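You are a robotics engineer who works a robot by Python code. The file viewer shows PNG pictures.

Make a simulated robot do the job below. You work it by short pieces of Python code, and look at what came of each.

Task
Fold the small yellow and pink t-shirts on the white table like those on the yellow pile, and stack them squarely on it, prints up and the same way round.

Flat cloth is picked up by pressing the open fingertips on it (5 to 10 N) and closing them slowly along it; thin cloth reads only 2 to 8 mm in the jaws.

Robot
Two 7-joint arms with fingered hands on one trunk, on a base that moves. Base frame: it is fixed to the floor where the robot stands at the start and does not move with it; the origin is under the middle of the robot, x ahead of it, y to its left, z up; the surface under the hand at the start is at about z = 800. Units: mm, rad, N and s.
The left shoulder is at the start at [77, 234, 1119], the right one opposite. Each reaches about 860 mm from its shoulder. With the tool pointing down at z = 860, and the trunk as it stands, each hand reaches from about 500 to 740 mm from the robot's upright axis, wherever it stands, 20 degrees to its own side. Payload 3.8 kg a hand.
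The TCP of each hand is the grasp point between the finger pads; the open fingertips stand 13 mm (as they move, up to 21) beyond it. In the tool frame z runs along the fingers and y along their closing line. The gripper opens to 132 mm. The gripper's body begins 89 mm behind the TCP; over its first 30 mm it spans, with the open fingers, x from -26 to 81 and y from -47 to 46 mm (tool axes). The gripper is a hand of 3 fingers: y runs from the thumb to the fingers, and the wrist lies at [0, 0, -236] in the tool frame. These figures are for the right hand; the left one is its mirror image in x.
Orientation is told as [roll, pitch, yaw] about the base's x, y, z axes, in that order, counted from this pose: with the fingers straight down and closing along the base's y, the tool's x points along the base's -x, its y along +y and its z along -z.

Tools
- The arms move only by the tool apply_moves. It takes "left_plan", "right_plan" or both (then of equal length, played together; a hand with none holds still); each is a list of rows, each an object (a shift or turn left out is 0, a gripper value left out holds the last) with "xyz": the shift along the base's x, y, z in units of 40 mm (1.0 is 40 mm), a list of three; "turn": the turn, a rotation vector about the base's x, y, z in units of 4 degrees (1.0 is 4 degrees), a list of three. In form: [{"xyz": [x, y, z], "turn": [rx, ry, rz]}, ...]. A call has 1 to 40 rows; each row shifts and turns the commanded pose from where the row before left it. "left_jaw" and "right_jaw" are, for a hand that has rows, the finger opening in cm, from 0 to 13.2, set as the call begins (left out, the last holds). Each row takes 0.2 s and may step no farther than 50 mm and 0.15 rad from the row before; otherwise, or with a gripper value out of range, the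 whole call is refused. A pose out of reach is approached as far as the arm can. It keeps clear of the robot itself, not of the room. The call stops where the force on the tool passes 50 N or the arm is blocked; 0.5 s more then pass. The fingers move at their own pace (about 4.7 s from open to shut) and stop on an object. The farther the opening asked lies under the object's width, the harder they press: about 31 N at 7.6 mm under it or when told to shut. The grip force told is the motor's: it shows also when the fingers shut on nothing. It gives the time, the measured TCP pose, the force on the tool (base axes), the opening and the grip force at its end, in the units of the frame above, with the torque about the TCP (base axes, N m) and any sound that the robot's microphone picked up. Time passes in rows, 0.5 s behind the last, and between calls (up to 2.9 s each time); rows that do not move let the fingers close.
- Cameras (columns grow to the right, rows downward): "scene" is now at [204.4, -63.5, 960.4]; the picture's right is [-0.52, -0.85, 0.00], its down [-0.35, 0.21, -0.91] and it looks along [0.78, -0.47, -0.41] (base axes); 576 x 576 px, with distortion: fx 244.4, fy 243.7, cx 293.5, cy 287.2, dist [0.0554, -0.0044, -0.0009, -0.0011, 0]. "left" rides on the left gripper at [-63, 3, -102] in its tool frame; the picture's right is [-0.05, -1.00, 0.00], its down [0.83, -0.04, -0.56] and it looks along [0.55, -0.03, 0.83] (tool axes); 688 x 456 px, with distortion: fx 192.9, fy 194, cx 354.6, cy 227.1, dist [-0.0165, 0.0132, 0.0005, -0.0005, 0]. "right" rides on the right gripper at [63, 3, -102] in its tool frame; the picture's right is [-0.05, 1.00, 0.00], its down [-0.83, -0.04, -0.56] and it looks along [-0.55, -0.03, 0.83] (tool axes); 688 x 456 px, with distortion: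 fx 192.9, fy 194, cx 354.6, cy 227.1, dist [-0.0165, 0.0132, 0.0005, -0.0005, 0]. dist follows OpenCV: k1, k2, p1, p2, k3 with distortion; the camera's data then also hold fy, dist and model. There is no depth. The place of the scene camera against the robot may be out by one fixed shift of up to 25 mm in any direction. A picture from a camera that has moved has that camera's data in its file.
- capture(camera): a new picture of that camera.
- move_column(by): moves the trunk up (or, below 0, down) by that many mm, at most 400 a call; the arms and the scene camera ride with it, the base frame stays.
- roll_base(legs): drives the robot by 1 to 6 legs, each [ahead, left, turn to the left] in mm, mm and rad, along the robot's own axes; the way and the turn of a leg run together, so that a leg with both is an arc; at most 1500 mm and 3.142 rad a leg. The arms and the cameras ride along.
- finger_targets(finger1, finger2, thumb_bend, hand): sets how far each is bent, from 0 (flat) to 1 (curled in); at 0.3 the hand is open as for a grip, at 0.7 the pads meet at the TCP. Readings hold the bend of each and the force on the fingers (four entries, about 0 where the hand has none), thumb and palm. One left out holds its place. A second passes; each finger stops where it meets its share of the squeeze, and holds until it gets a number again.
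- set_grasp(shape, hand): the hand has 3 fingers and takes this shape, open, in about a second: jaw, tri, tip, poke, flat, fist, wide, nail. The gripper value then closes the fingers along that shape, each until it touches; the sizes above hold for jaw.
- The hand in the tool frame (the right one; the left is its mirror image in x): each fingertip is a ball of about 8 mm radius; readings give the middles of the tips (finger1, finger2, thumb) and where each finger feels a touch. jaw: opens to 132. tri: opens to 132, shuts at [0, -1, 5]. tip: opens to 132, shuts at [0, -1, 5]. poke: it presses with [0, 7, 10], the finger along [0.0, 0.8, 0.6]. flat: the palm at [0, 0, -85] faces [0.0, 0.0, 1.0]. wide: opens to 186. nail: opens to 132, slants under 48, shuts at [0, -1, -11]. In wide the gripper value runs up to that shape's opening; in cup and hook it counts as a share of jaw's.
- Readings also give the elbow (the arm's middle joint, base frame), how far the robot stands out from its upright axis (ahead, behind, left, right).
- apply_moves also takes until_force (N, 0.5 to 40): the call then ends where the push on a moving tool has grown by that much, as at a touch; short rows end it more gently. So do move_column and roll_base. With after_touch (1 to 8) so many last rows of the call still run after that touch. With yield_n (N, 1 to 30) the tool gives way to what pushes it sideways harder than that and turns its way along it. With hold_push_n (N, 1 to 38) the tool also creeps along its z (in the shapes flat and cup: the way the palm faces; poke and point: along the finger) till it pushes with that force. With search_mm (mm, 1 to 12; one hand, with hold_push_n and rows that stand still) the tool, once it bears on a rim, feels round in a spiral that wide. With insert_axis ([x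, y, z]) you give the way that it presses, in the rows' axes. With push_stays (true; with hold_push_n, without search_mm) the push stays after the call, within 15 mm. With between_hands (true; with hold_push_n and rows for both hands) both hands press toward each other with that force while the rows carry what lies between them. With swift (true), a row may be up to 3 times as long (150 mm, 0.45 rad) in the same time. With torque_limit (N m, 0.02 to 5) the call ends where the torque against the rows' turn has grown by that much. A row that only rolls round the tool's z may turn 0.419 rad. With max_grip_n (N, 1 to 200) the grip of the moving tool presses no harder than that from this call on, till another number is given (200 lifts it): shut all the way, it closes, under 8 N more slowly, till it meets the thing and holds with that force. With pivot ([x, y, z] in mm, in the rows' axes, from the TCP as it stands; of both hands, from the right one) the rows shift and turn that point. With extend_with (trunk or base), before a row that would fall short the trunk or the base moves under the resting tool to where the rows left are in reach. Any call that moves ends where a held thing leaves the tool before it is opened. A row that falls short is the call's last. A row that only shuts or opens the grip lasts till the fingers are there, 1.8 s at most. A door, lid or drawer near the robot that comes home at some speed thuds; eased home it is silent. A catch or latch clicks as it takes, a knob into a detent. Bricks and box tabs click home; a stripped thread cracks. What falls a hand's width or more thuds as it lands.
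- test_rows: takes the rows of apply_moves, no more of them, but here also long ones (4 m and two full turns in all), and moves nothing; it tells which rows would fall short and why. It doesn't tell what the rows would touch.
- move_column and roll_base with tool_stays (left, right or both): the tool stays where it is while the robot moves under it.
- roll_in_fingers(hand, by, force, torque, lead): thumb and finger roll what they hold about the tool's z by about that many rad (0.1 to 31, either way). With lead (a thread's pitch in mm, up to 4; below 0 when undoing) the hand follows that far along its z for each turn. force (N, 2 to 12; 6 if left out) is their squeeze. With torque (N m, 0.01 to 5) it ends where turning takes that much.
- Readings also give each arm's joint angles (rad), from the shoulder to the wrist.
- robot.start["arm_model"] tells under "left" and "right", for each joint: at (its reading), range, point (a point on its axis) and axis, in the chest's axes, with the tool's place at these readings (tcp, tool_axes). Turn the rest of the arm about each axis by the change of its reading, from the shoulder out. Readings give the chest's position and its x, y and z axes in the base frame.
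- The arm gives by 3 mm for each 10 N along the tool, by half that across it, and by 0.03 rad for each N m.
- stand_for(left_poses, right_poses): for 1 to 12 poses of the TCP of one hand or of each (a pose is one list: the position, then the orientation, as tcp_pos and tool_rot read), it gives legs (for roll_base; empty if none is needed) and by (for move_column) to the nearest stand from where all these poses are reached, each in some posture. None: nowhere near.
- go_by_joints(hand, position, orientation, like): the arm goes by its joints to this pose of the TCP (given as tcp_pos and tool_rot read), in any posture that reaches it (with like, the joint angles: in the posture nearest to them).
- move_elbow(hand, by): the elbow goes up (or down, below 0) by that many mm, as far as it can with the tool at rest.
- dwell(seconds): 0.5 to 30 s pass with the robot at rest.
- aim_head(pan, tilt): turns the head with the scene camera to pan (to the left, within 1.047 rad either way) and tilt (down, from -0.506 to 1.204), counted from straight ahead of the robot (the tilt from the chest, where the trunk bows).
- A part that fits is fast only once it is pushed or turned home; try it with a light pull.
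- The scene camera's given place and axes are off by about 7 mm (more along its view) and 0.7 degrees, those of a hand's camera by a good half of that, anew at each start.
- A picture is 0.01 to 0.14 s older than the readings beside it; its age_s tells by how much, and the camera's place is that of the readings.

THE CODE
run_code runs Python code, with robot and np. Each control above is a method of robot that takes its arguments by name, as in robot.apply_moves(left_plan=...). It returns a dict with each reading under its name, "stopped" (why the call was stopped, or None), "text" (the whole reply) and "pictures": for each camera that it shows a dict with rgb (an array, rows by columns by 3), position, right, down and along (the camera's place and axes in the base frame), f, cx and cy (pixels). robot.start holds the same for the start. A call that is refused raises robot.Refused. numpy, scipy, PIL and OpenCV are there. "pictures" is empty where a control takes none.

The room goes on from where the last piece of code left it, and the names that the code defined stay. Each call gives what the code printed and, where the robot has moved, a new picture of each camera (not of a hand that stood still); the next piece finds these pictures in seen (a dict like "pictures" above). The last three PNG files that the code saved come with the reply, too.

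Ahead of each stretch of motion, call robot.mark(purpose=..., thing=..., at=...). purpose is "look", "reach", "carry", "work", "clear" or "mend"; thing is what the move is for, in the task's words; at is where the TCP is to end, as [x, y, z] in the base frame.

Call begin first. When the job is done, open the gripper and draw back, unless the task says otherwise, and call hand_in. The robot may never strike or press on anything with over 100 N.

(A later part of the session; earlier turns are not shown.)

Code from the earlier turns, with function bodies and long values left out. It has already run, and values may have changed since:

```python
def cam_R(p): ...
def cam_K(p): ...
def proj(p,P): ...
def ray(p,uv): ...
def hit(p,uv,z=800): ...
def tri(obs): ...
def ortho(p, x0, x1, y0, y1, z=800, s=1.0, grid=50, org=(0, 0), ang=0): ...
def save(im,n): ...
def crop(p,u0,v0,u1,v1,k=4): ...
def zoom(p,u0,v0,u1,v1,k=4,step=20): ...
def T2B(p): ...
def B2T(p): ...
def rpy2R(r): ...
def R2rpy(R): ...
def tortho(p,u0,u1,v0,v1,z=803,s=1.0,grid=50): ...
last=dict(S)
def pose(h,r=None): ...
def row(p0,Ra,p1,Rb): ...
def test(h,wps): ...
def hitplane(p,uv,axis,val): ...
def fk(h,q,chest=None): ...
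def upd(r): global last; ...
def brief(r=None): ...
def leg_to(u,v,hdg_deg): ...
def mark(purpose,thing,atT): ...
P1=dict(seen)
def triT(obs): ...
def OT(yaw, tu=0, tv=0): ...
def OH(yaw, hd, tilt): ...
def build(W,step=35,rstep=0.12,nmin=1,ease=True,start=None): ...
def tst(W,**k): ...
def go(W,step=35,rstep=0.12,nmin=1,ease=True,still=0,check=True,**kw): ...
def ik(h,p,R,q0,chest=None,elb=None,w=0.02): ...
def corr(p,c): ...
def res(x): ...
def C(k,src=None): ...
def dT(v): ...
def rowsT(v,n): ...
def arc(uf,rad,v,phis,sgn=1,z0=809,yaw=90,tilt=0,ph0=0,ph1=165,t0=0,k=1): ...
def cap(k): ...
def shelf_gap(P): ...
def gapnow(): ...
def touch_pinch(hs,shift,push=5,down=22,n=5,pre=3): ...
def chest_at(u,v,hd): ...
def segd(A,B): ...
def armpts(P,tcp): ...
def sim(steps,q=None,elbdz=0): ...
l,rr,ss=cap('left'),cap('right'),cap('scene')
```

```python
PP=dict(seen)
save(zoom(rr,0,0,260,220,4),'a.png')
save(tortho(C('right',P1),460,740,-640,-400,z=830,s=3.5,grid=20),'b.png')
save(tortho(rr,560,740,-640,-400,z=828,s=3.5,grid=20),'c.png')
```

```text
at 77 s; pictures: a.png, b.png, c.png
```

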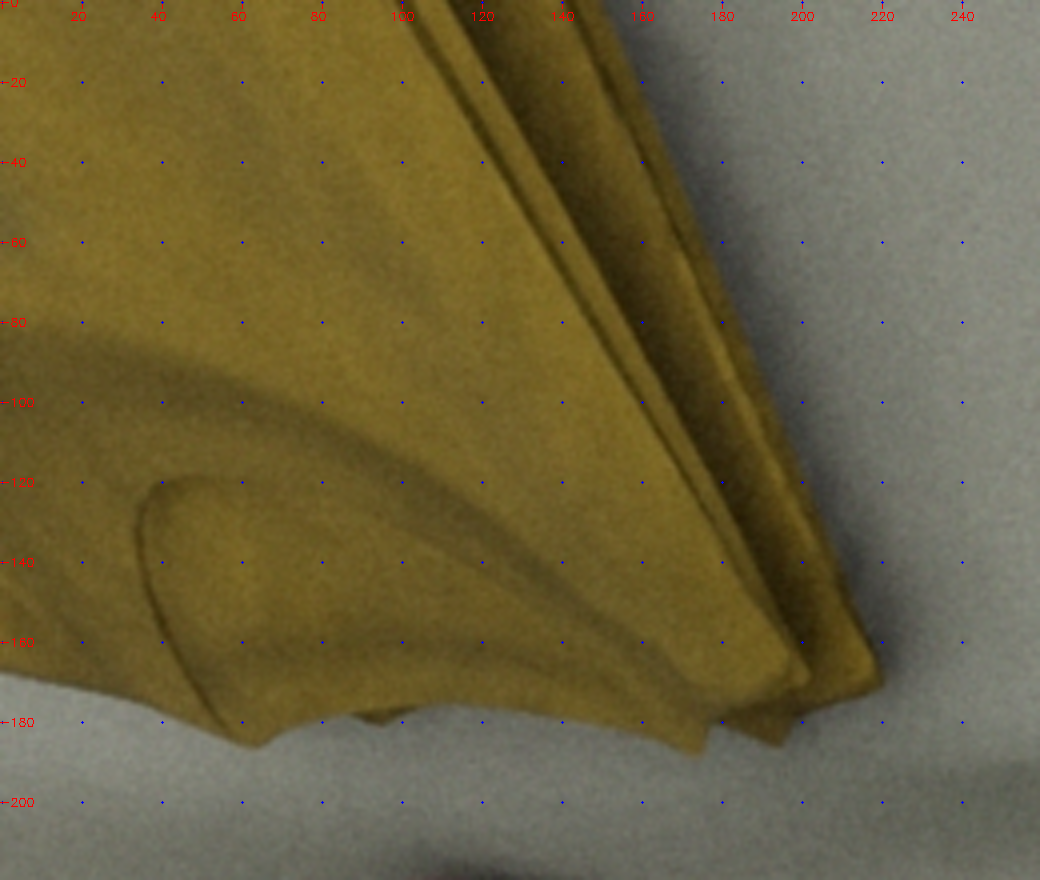

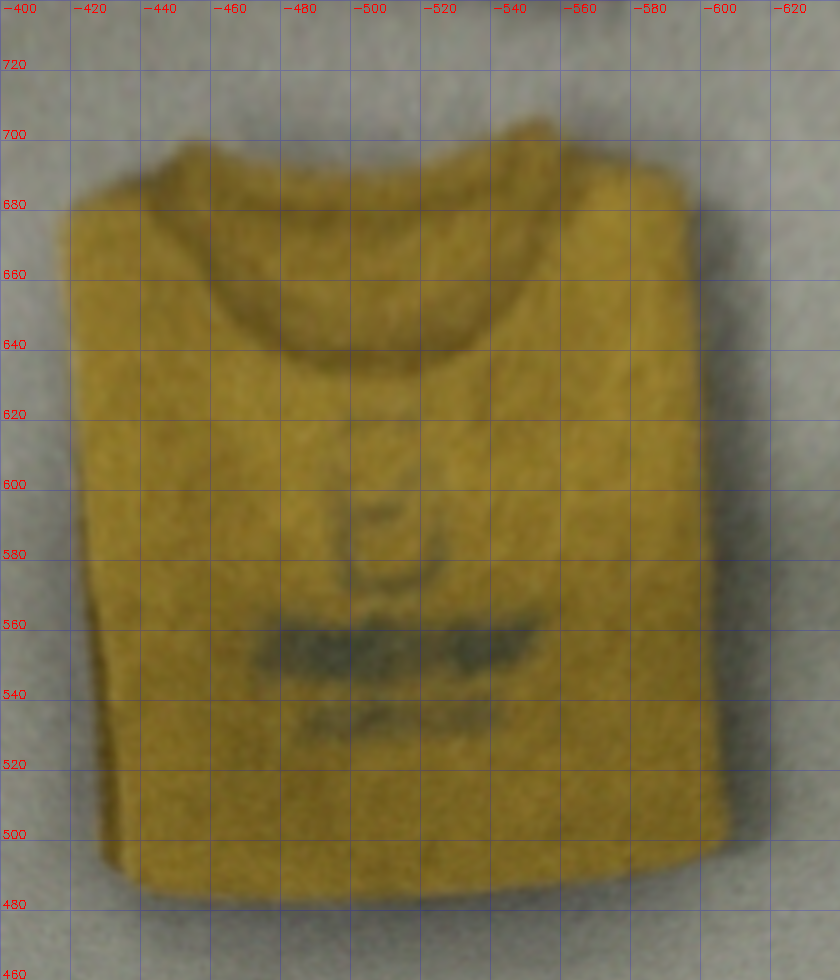

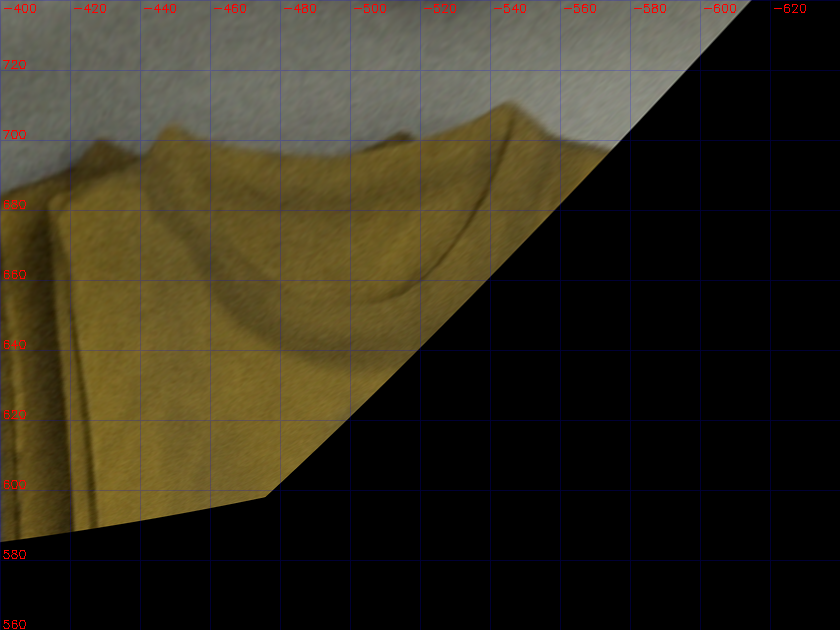

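```python
def frame(H,yaw):
    a=np.array([-np.sin(np.radians(yaw)),np.cos(np.radians(yaw))]);c=np.array([a[1],-a[0]])
    def F(s,cc,z,tilt=0,lean=0):
        # s along the strip, cc across; tilt: fingers toward +s; lean: fingers toward +c
        p=np.array(H)+s*a+cc*c;t=tilt*a+lean*c
        return ([p[0],p[1],z],OT(yaw,t[0],t[1]))
    return F
F=frame((757,-287),7.5)
both=lambda s,z,t=0,ln=3,w=65:(F(s,w,z,t,-ln),F(s,-w,z,t,ln))
path=[both(24,830),both(-10,838,10),both(-66,850,20),both(-40,905,15),both(20,950,8),both(105,965,0),both(190,935,-10,6),both(250,880,-18,6),both(272,845,-22,6)]
sim([((287,-128,0),L,Rr) for L,Rr in path[2::2]])
tst({'left':[p[0] for p in path],'right':[p[1] for p in path]})
mark('reach','yellow t-shirt, hem corners',F(24,65,818)[0])
L,Rr=both(24,832)
go({'left':[both(24,870)[0],L],'right':[both(24,868)[1],Rr]},step=16,left_jaw=2.8,right_jaw=2.8)
l,rr=cap('left'),cap('right')
save(np.hstack([crop(l,260,100,460,320,4),crop(rr,260,100,460,320,4)]),'b.png')
```

```text
(287, -128, 0)
   left [ 830. -344.  850.] e=61,0.16 q=[ 2.14 -0.3  -1.55  0.19 -1.43  1.65 -0.53] elb=[ 583. -132. 1102.] shelf=354
   right [ 701. -361.  850.] e=0,0.00 q=[ 1.11  1.5  -0.75  2.13  1.73 -1.22 -0.83] elb=[ 496. -660. 1095.]  arms=120
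(287, -128, 0)
   left [ 819. -259.  950.] e=2,0.00 q=[ 2.27 -0.2  -1.34  0.03 -1.48  1.81 -0.73] elb=[ 594. -120. 1151.] shelf=343
   right [ 690. -276.  950.] e=0,0.00 q=[ 1.75  1.29 -1.03  2.22  1.76 -1.51 -0.35] elb=[ 590. -592. 1151.]  arms=104
(287, -128, 0)
   left [797. -90. 935.] e=90,0.23 q=[ 2.11  0.14 -1.33  0.03 -1.3   1.88 -1.08] elb=[ 661.  -21. 1143.] shelf=235
   right [ 668. -107.  935.] e=0,0.00 q=[ 1.99  0.53 -1.2   1.92  1.59 -1.83  0.12] elb=[ 687. -364. 1143.]  arms=58
(287, -128, 0)
   left [786.  -9. 845.] e=114,0.29 q=[ 1.84  0.33 -0.48  0.03 -1.98  1.78 -1.4 ] elb=[ 685.   71. 1091.] shelf=129
   right [657. -26. 845.] e=0,0.00 q=[ 1.97  0.1  -1.39  1.49  1.44 -1.88  0.09] elb=[ 661. -236. 1091.]  arms=40
21 rows; ['left hand would fall short: row 5, 6, 7 (row 5: the arm is stretched; short by 23.0 mm and 0.087 rad; another posture of the arm reaches the last pose; with extend_with the robot looks for a place from which the rows are in reach)']
t 78.6 stopped None
left T [ 818.7 -254.7  832.7] rpyT [0.1 3.  7.6] F [ 0.6 -0.3  0. ] gap 28.2 grip 0.0 elb [ 666.   -4. 1086.] q [ 1.92  0.14 -1.28  0.82 -1.62  1.54 -0.35]
right T [ 688.8 -271.5  832.5] rpyT [ 0.1 -3.   7.5] F [-0.   0.3  0. ] gap 27.6 grip 0.1 elb [ 616. -564. 1109.] q [ 1.67  1.13 -1.31  2.22  1.42 -1.43 -0.23]
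base T [ 287. -128.] hdgT -0.2
at 79 s; pictures: scene, right, left, b.png
```

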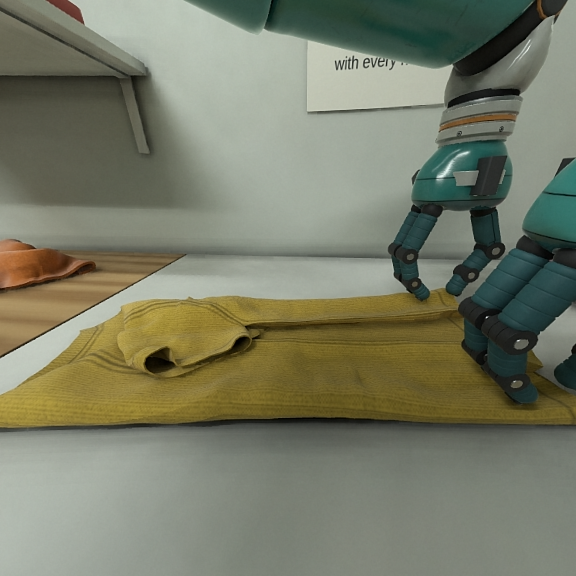

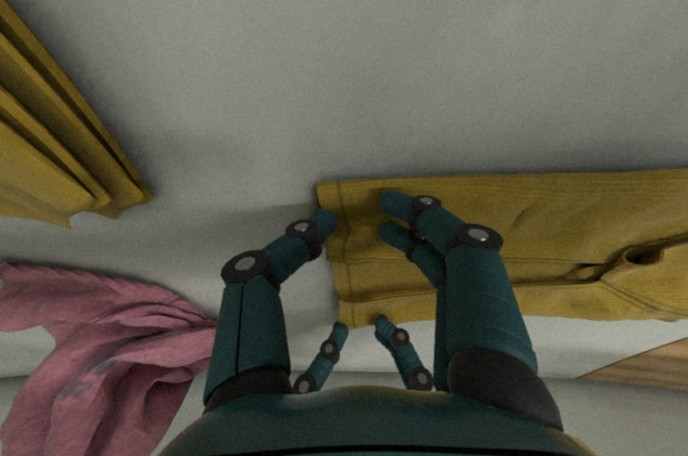

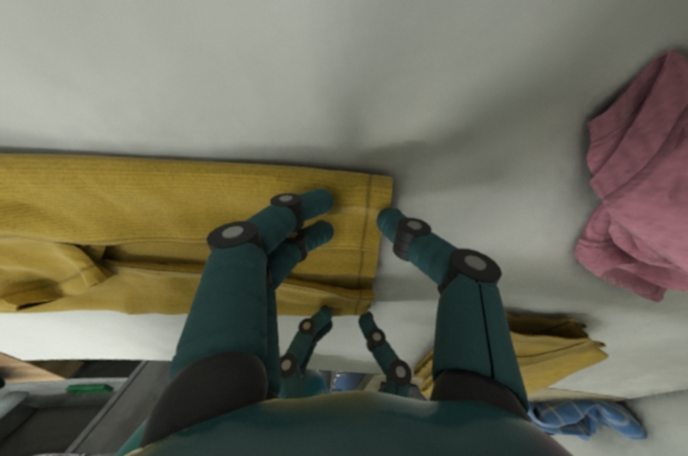

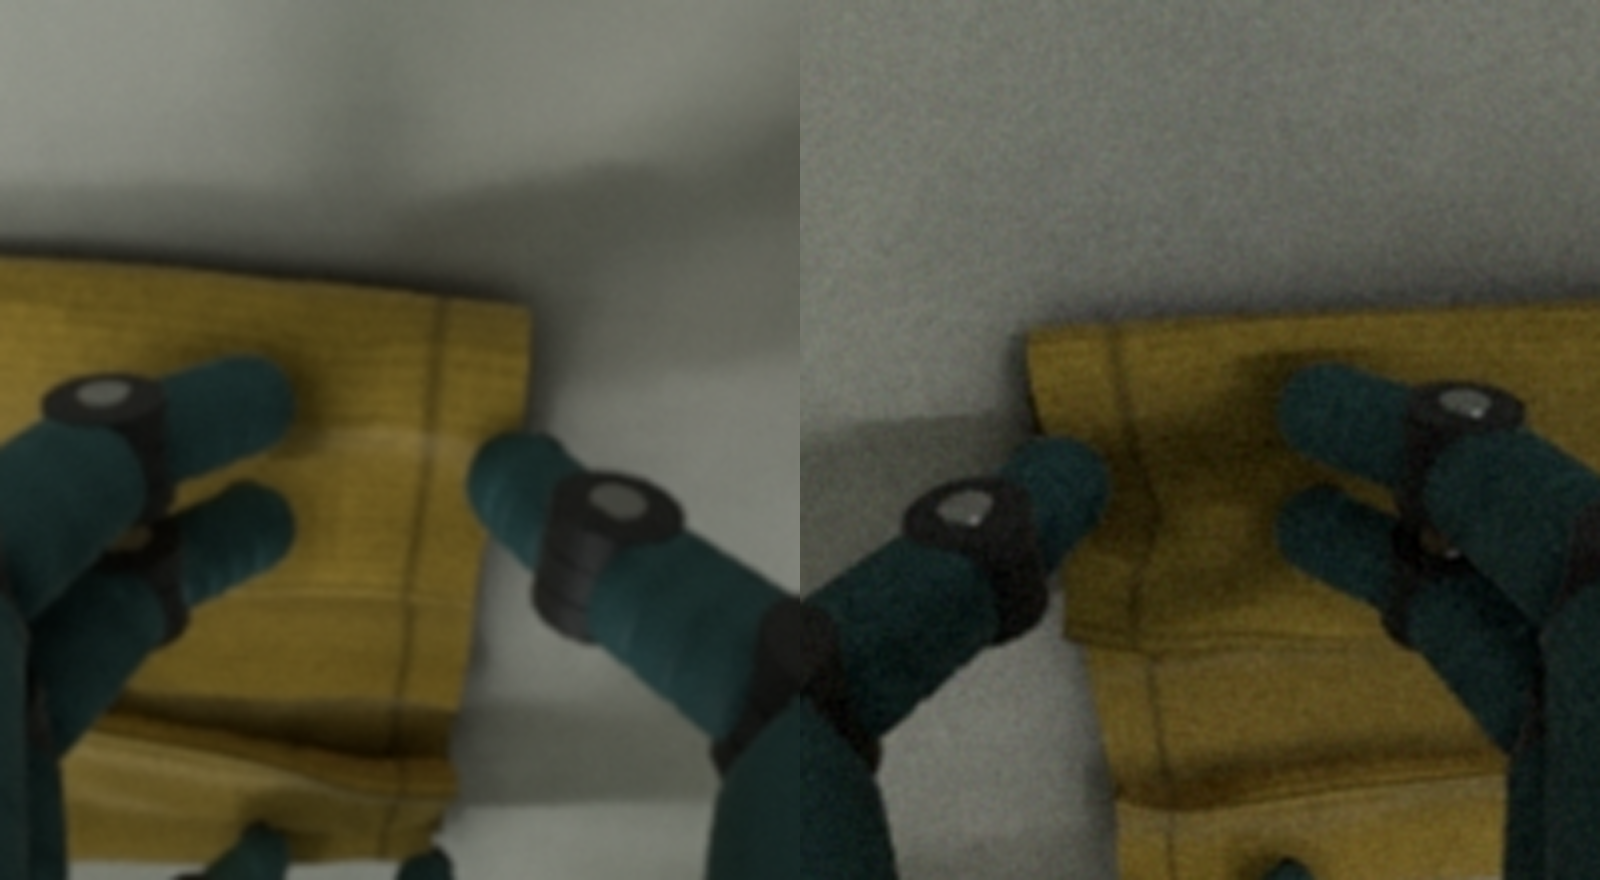

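```python
go({'left':[F(28,65,827,0,-3)],'right':[F(25,-65,829,0,3)]},step=8)
mark('work','yellow t-shirt, pinch the hem',F(30,65,818)[0])
sh=[-0.13*8,8,0]
touch_pinch(['left','right'],{'left':sh,'right':sh},push=6,n=6,pre=4)
print(last['left_fingertips'],last['right_fingertips'])
l,rr=cap('left'),cap('right')
save(np.hstack([crop(l,260,100,460,320,4),crop(rr,260,100,460,320,4)]),'b.png')
```

```text
t 79.3 stopped None
left T [ 817.9 -250.   827.1] rpyT [0.1 3.  7.7] F [ 0.3 -0.2 -0.2] gap 28.3 grip 0.1 elb [ 669.    2. 1083.] q [ 1.91  0.15 -1.28  0.85 -1.62  1.53 -0.34]
right T [ 689.6 -270.1  828.6] rpyT [ 0.1 -3.   7.5] F [-0.3 -0.1  0.3] gap 27.8 grip 0.2 elb [ 618. -562. 1106.] q [ 1.66  1.12 -1.32  2.21  1.41 -1.43 -0.23]
base T [ 287. -128.] hdgT -0.2
stopped in row 5 (right hand): the force on the tool changed by as much as was asked; the commanded pose now lies on the row's line, as far along as the tool got
t 82.1 stopped None
left T [ 816.9 -250.7  813.3] rpyT [-0.   2.9  7.6] F [0.6 0.4 6.7] gap 27.1 grip 0.0 elb [6.680e+02 1.000e+00 1.074e+03] q [ 1.89  0.14 -1.29  0.85 -1.63  1.52 -0.34]
right T [ 689.5 -270.   818.3] rpyT [ 0.  -3.1  7.4] F [ 0.1 -0.7  6.7] gap 28.9 grip 0.0 elb [ 619. -561. 1103.] q [ 1.67  1.12 -1.35  2.21  1.39 -1.4  -0.22]
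base T [ 287. -128.] hdgT -0.2
t 84.3 stopped None
left T [ 816.3 -242.3  813.4] rpyT [-0.   2.9  7.6] F [0.1 0.4 4. ] gap 0.0 grip 30.9 elb [ 671.   13. 1074.] q [ 1.88  0.18 -1.29  0.9  -1.63  1.52 -0.33]
right T [ 688.1 -262.4  818.3] rpyT [ 0.2 -3.1  7.4] F [0.2 0.7 3.5] gap 0.0 grip 30.8 elb [ 623. -556. 1101.] q [ 1.67  1.1  -1.35  2.21  1.39 -1.41 -0.2 ]
base T [ 287. -128.] hdgT -0.2
[[-11.9, 5.1, 4.2], [11.9, 6.2, 5.0], [0.3, -7.8, 3.6]] [[12.2, 4.1, 5.3], [-11.2, 3.1, 6.2], [0.3, -7.7, 3.7]]
at 85 s; pictures: scene, right, left, b.png
```

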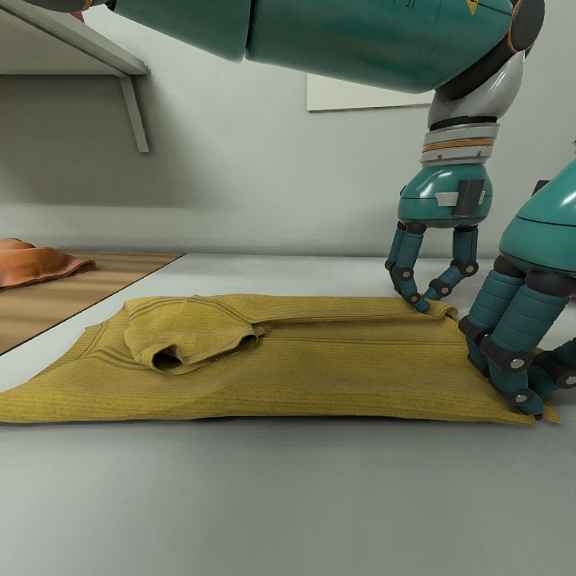

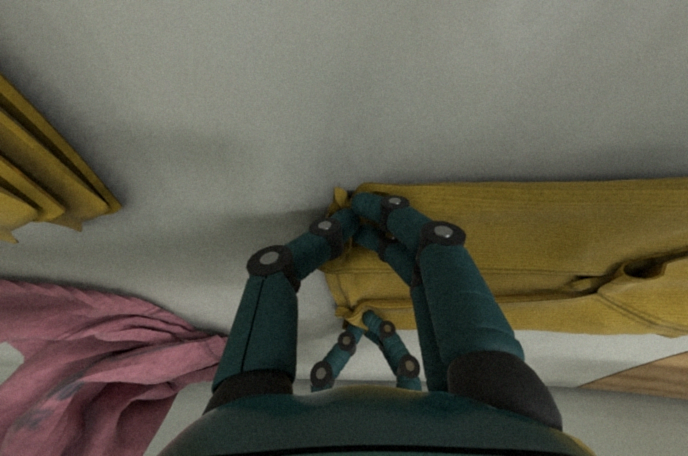

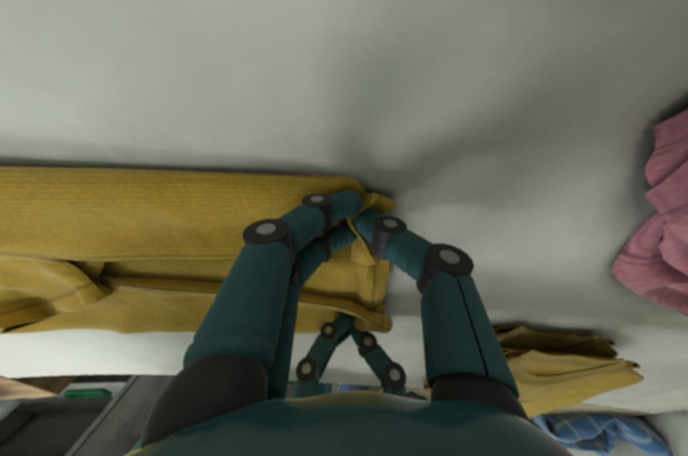

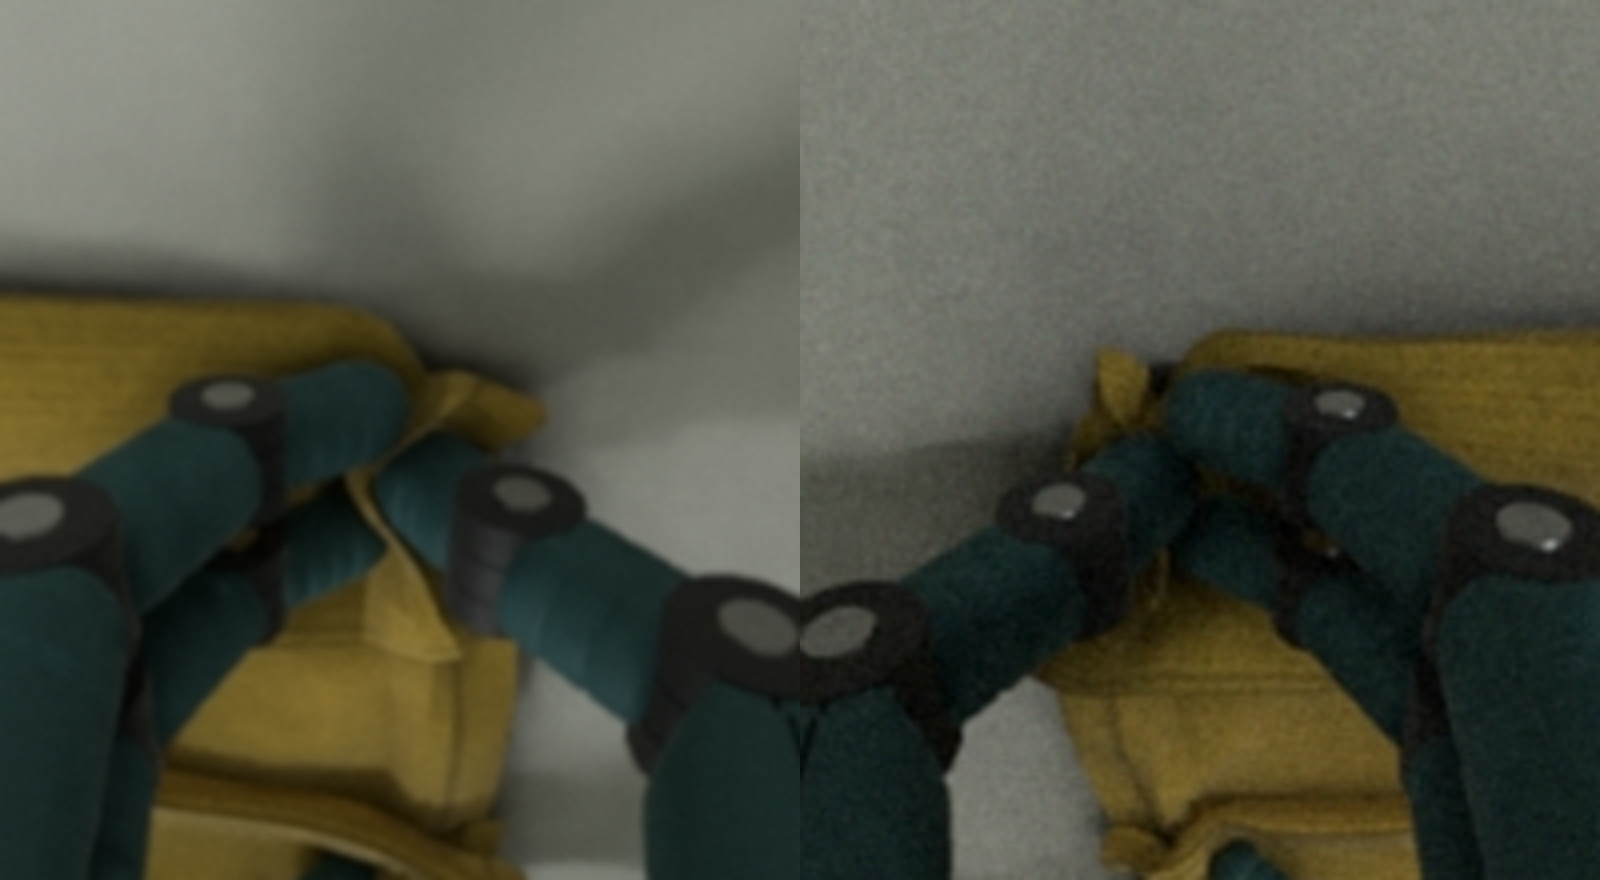

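```python
both=lambda s,z,t=0,ln=3,w=65:(F(s+3,w,z-3,t,-ln),F(s,-w,z,t,ln))
def go2(path,**k): return go({'left':[p[0] for p in path],'right':[p[1] for p in path]},**k)
mark('work','yellow t-shirt, fold the hem up to the shoulders',F(272,65,845)[0])
go2([both(25,833,-3),both(-15,842,-12),both(-60,852,-20),both(-50,895,-18),both(-15,935,-14)],step=20)
l,rr,ss=cap('left'),cap('right'),cap('scene')
save(tortho(ss,580,880,-330,180,z=806,s=2.2,grid=20),'c.png')
```

```text
t 87.4 stopped None
left T [ 822.8 -289.9  929.5] rpyT [-14.    3.    6.9] F [ 0.3 -0.4 -0.9] gap 0.0 grip 30.6 elb [ 678.   24. 1123.] q [ 2.    0.26 -1.13  0.98 -1.54  1.48 -0.3 ]
right T [ 695.3 -310.1  934.2] rpyT [-14.2  -2.9   8. ] F [ 0.3 -0.1 -0.2] gap 0.0 grip 31.2 elb [ 622. -548. 1173.] q [ 1.93  1.14 -1.28  2.2   1.64 -1.75 -0.22]
base T [ 287. -128.] hdgT -0.2
at 88 s; pictures: scene, right, left, c.png
```

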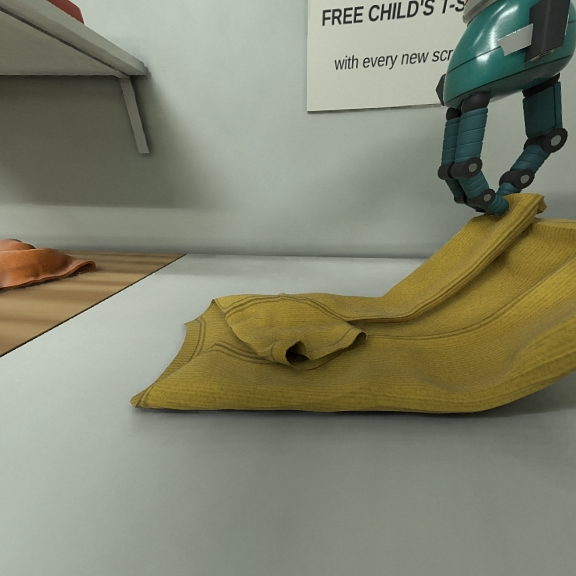

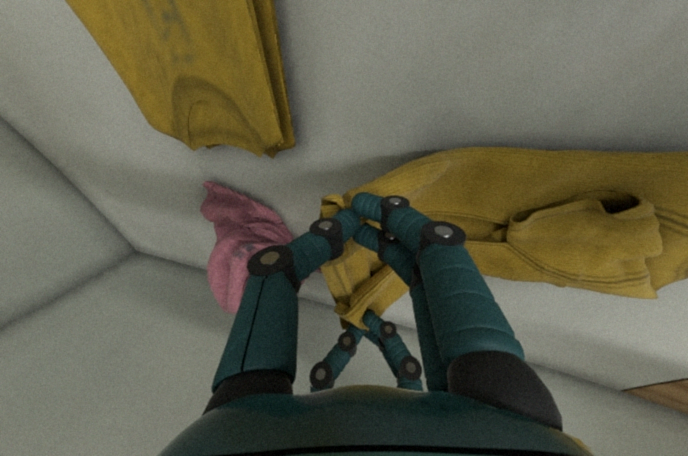

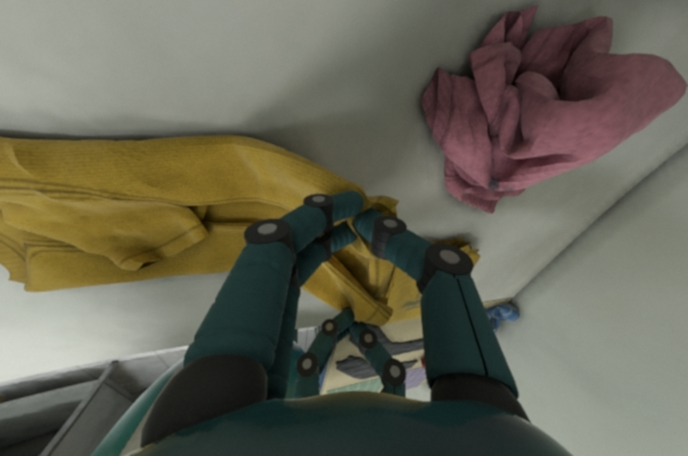

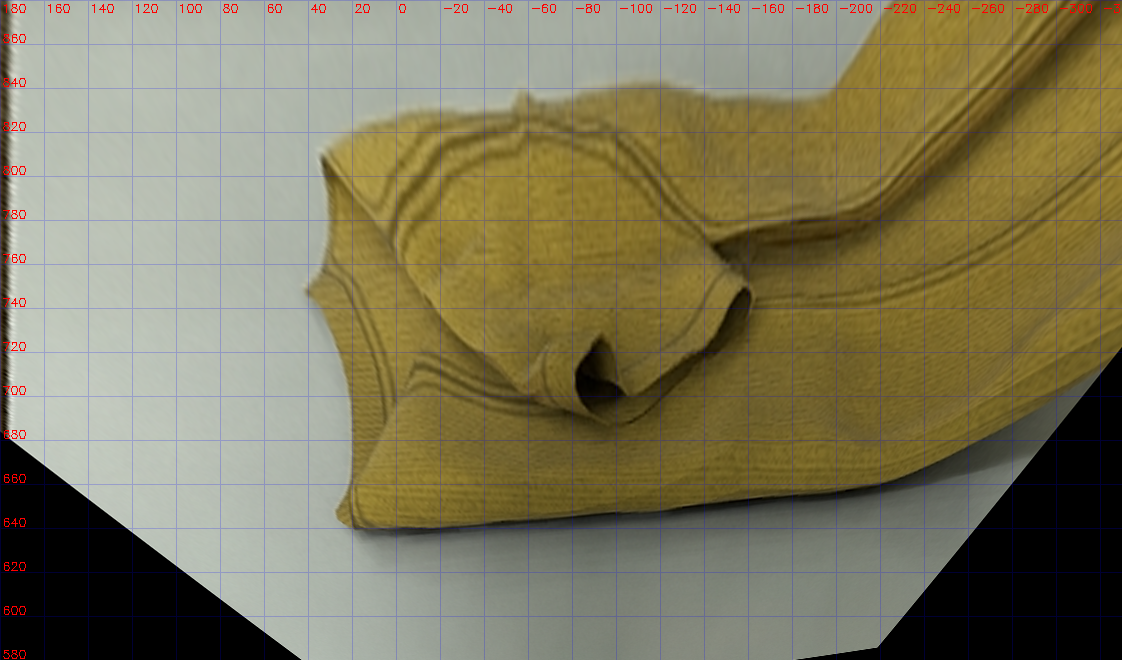

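```python
go2([both(35,956,-14),both(100,962,-15,4),both(170,938,-18,5),both(225,898,-22,5),both(252,862,-25,5)],step=22);print(gapnow())
l,rr,ss=cap('left'),cap('right'),cap('scene')
save(tortho(rr,600,860,-260,100,z=812,s=3,grid=20),'a.png')
save(tortho(l,600,860,-260,100,z=812,s=3,grid=20),'b.png')
```

```text
t 91.3 stopped None
left T [787.9 -25.9 859.2] rpyT [-25.1   4.7   6.8] F [ 0.1 -0.7 -1.2] gap 0.0 grip 31.4 elb [ 610.  311. 1057.] q [ 1.44  1.07 -0.96  1.79 -1.47  1.28 -0.46]
right T [658.6 -45.5 861.9] rpyT [-25.   -4.7   8.4] F [ 0.2 -0.5 -0.3] gap 0.0 grip 31.3 elb [ 659. -236. 1156.] q [ 2.16  0.15 -1.57  1.52  1.67 -1.72  0.09]
base T [ 287. -128.] hdgT -0.2
64
at 92 s; pictures: scene, right, left, a.png, b.png
```

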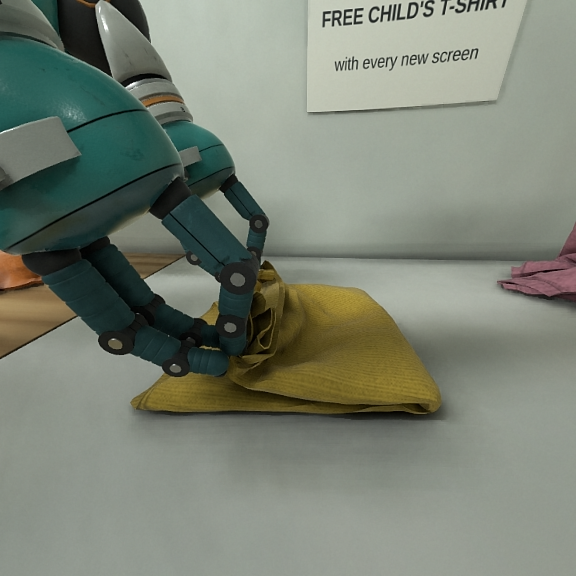

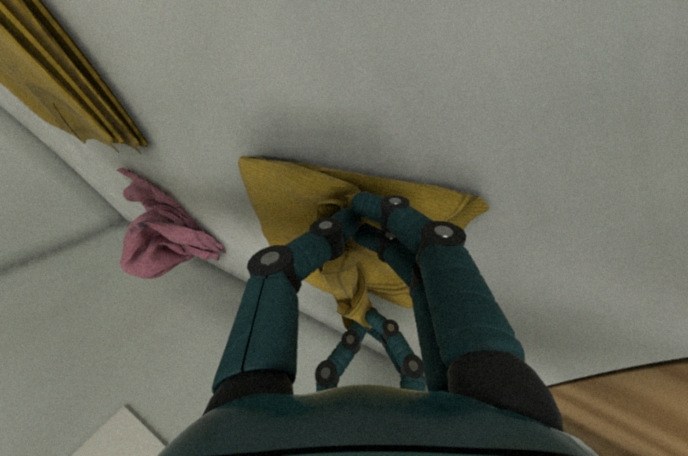

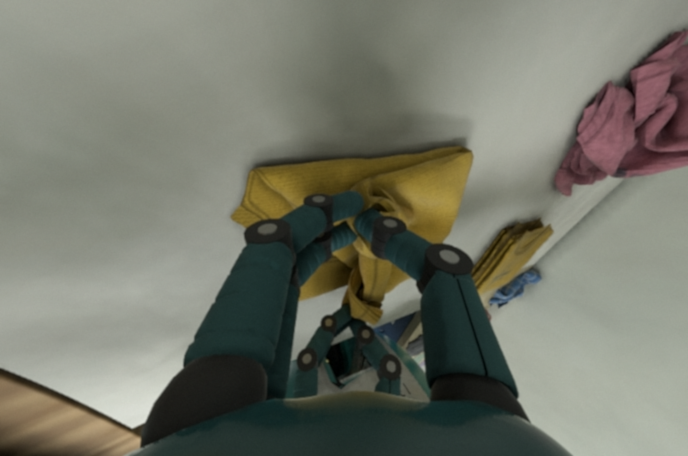

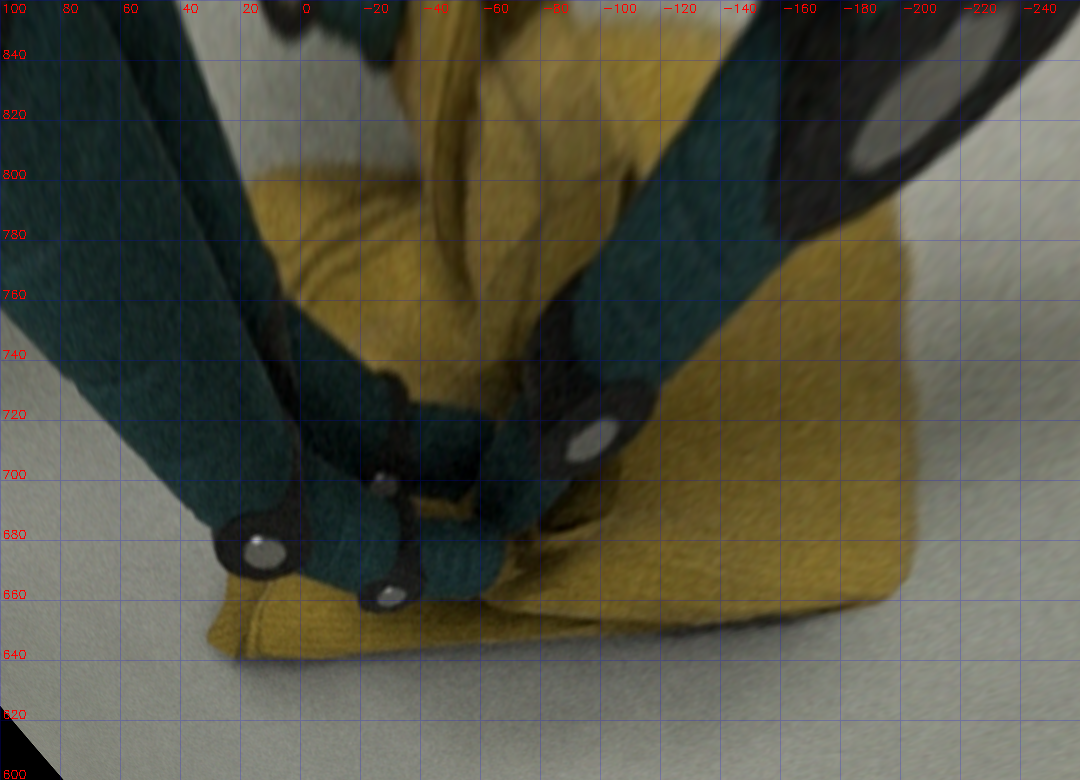

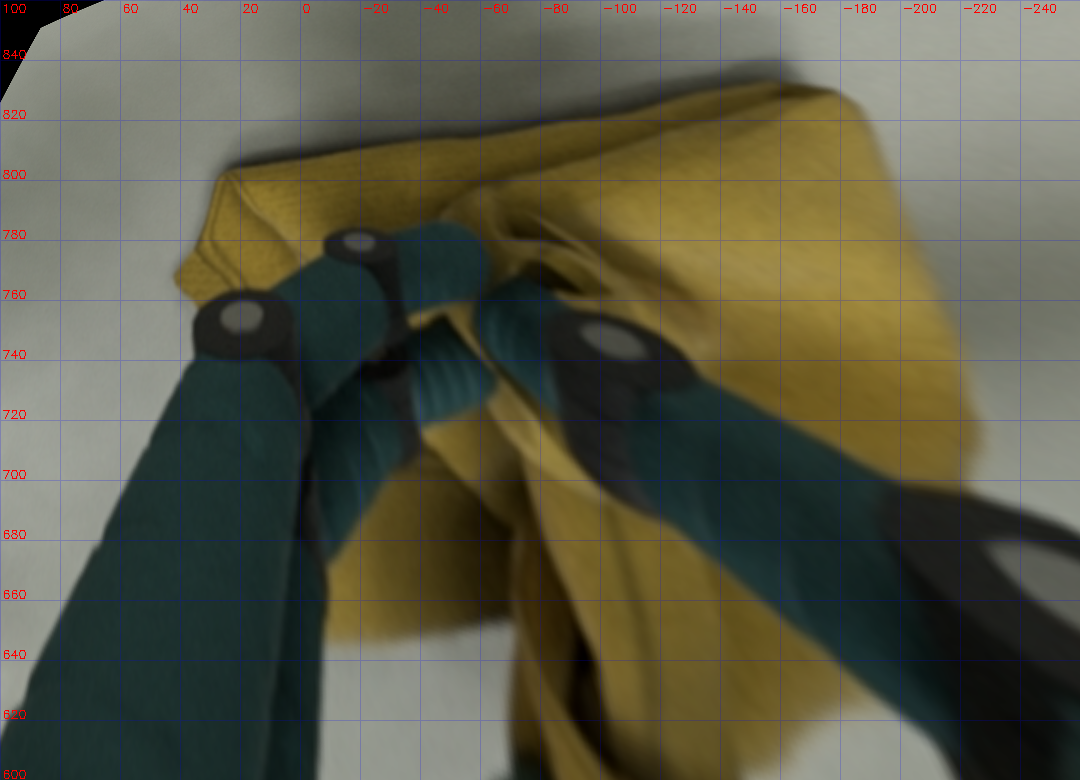

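```python
go2([both(264,853,-22,4),both(271,845,-20,4)],step=10);print(gapnow())
l,rr,ss=cap('left'),cap('right'),cap('scene')
save(np.vstack([tortho(l,740,860,-260,100,z=812,s=3,grid=20),tortho(rr,620,740,-260,100,z=812,s=3,grid=20)]),'a.png')
save(crop(ss,110,220,460,440,3),'b.png')
```

```text
t 93.2 stopped None
left T [785.9  -7.2 842. ] rpyT [-20.1   4.    6.6] F [ 0.3 -0.5 -0.8] gap 0.0 grip 31.3 elb [ 609.  313. 1057.] q [ 1.45  1.08 -1.    1.8  -1.51  1.32 -0.45]
right T [657.6 -27.2 845. ] rpyT [-20.1  -4.1   8. ] F [ 0.  -0.4  0.1] gap 0.0 grip 30.9 elb [ 660. -235. 1148.] q [ 2.14  0.14 -1.57  1.5   1.66 -1.64  0.09]
base T [ 287. -128.] hdgT -0.2
69
at 95 s; pictures: scene, right, left, a.png, b.png
```

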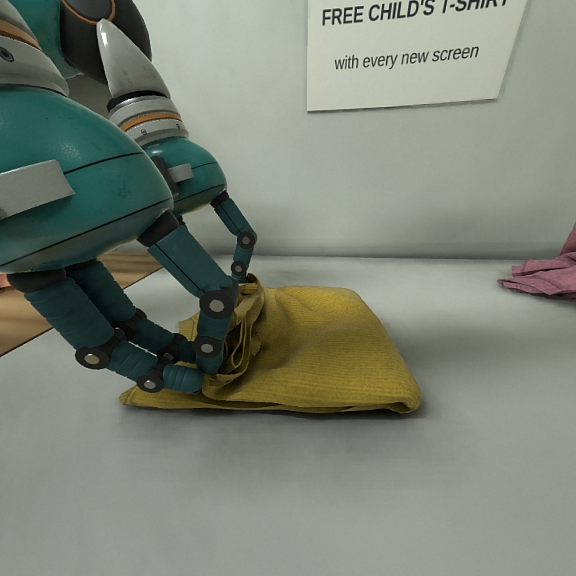

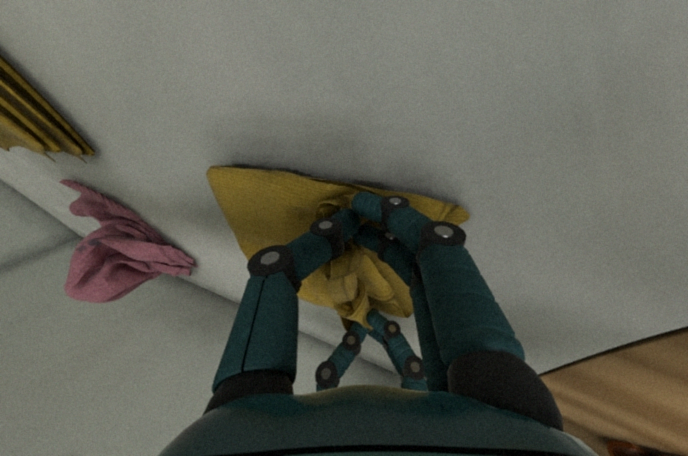

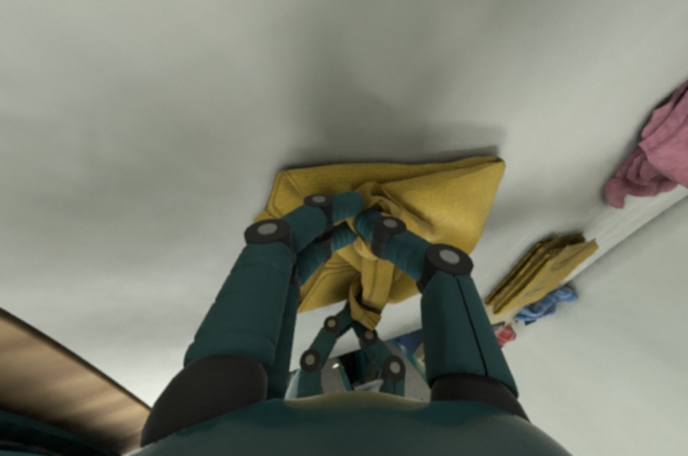

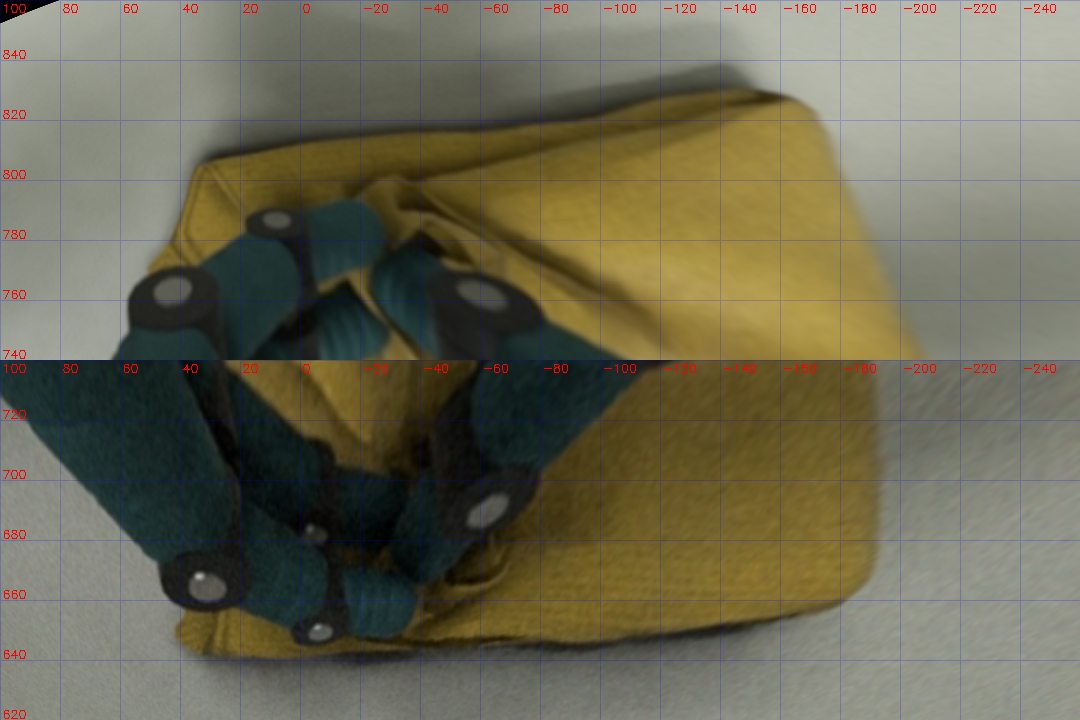

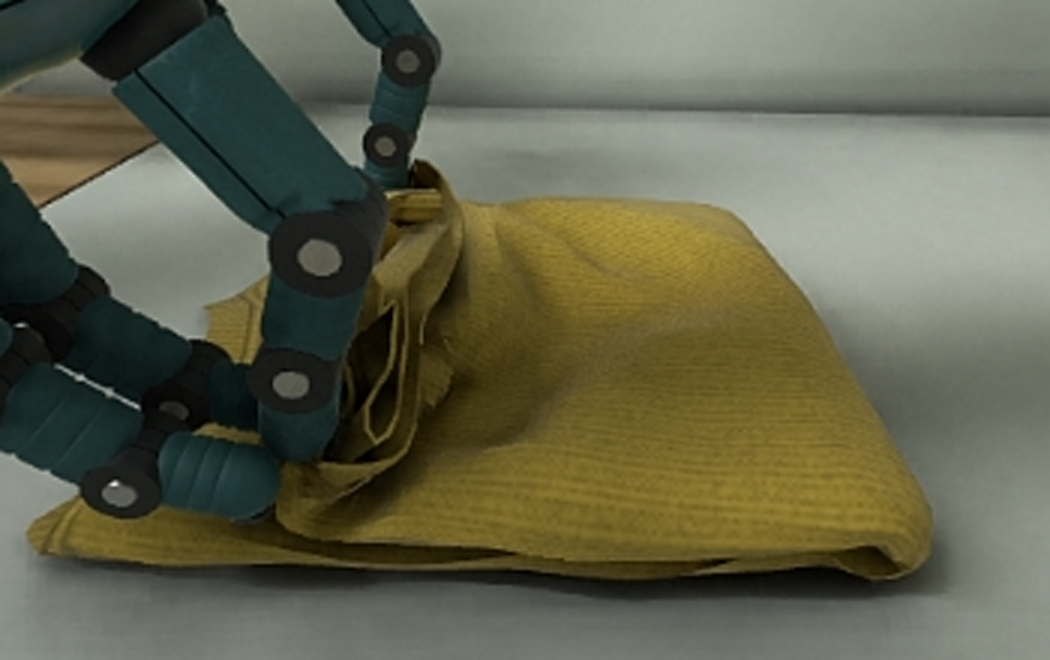

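```python
mark('clear','yellow t-shirt',F(290,65,850)[0])
go2([both(276,848,-16,4),both(290,850,-10,4)],nmin=7,ease=False,left_jaw=3.4,right_jaw=3.4);print(gapnow())
l,rr,ss=cap('left'),cap('right'),cap('scene')
save(np.hstack([crop(l,230,130,480,340,3),crop(rr,230,130,480,340,3)]),'a.png')
save(crop(ss,110,220,460,440,3),'b.png')
```

```text
t 96.6 stopped None
left T [782.8  11.7 847.1] rpyT [-9.9  3.9  7.3] F [ 0.5 -0.5 -0.5] gap 35.1 grip 0.2 elb [ 623.  300. 1073.] q [ 1.54  1.05 -1.06  1.79 -1.56  1.47 -0.38]
right T [655.3  -7.9 850.1] rpyT [-10.2  -4.1   8.2] F [-0.  -0.5  0.2] gap 34.9 grip 0.0 elb [ 670. -258. 1147.] q [ 2.11  0.22 -1.51  1.59  1.61 -1.53  0.1 ]
base T [ 287. -128.] hdgT -0.2
64
at 97 s; pictures: scene, right, left, a.png, b.png
```

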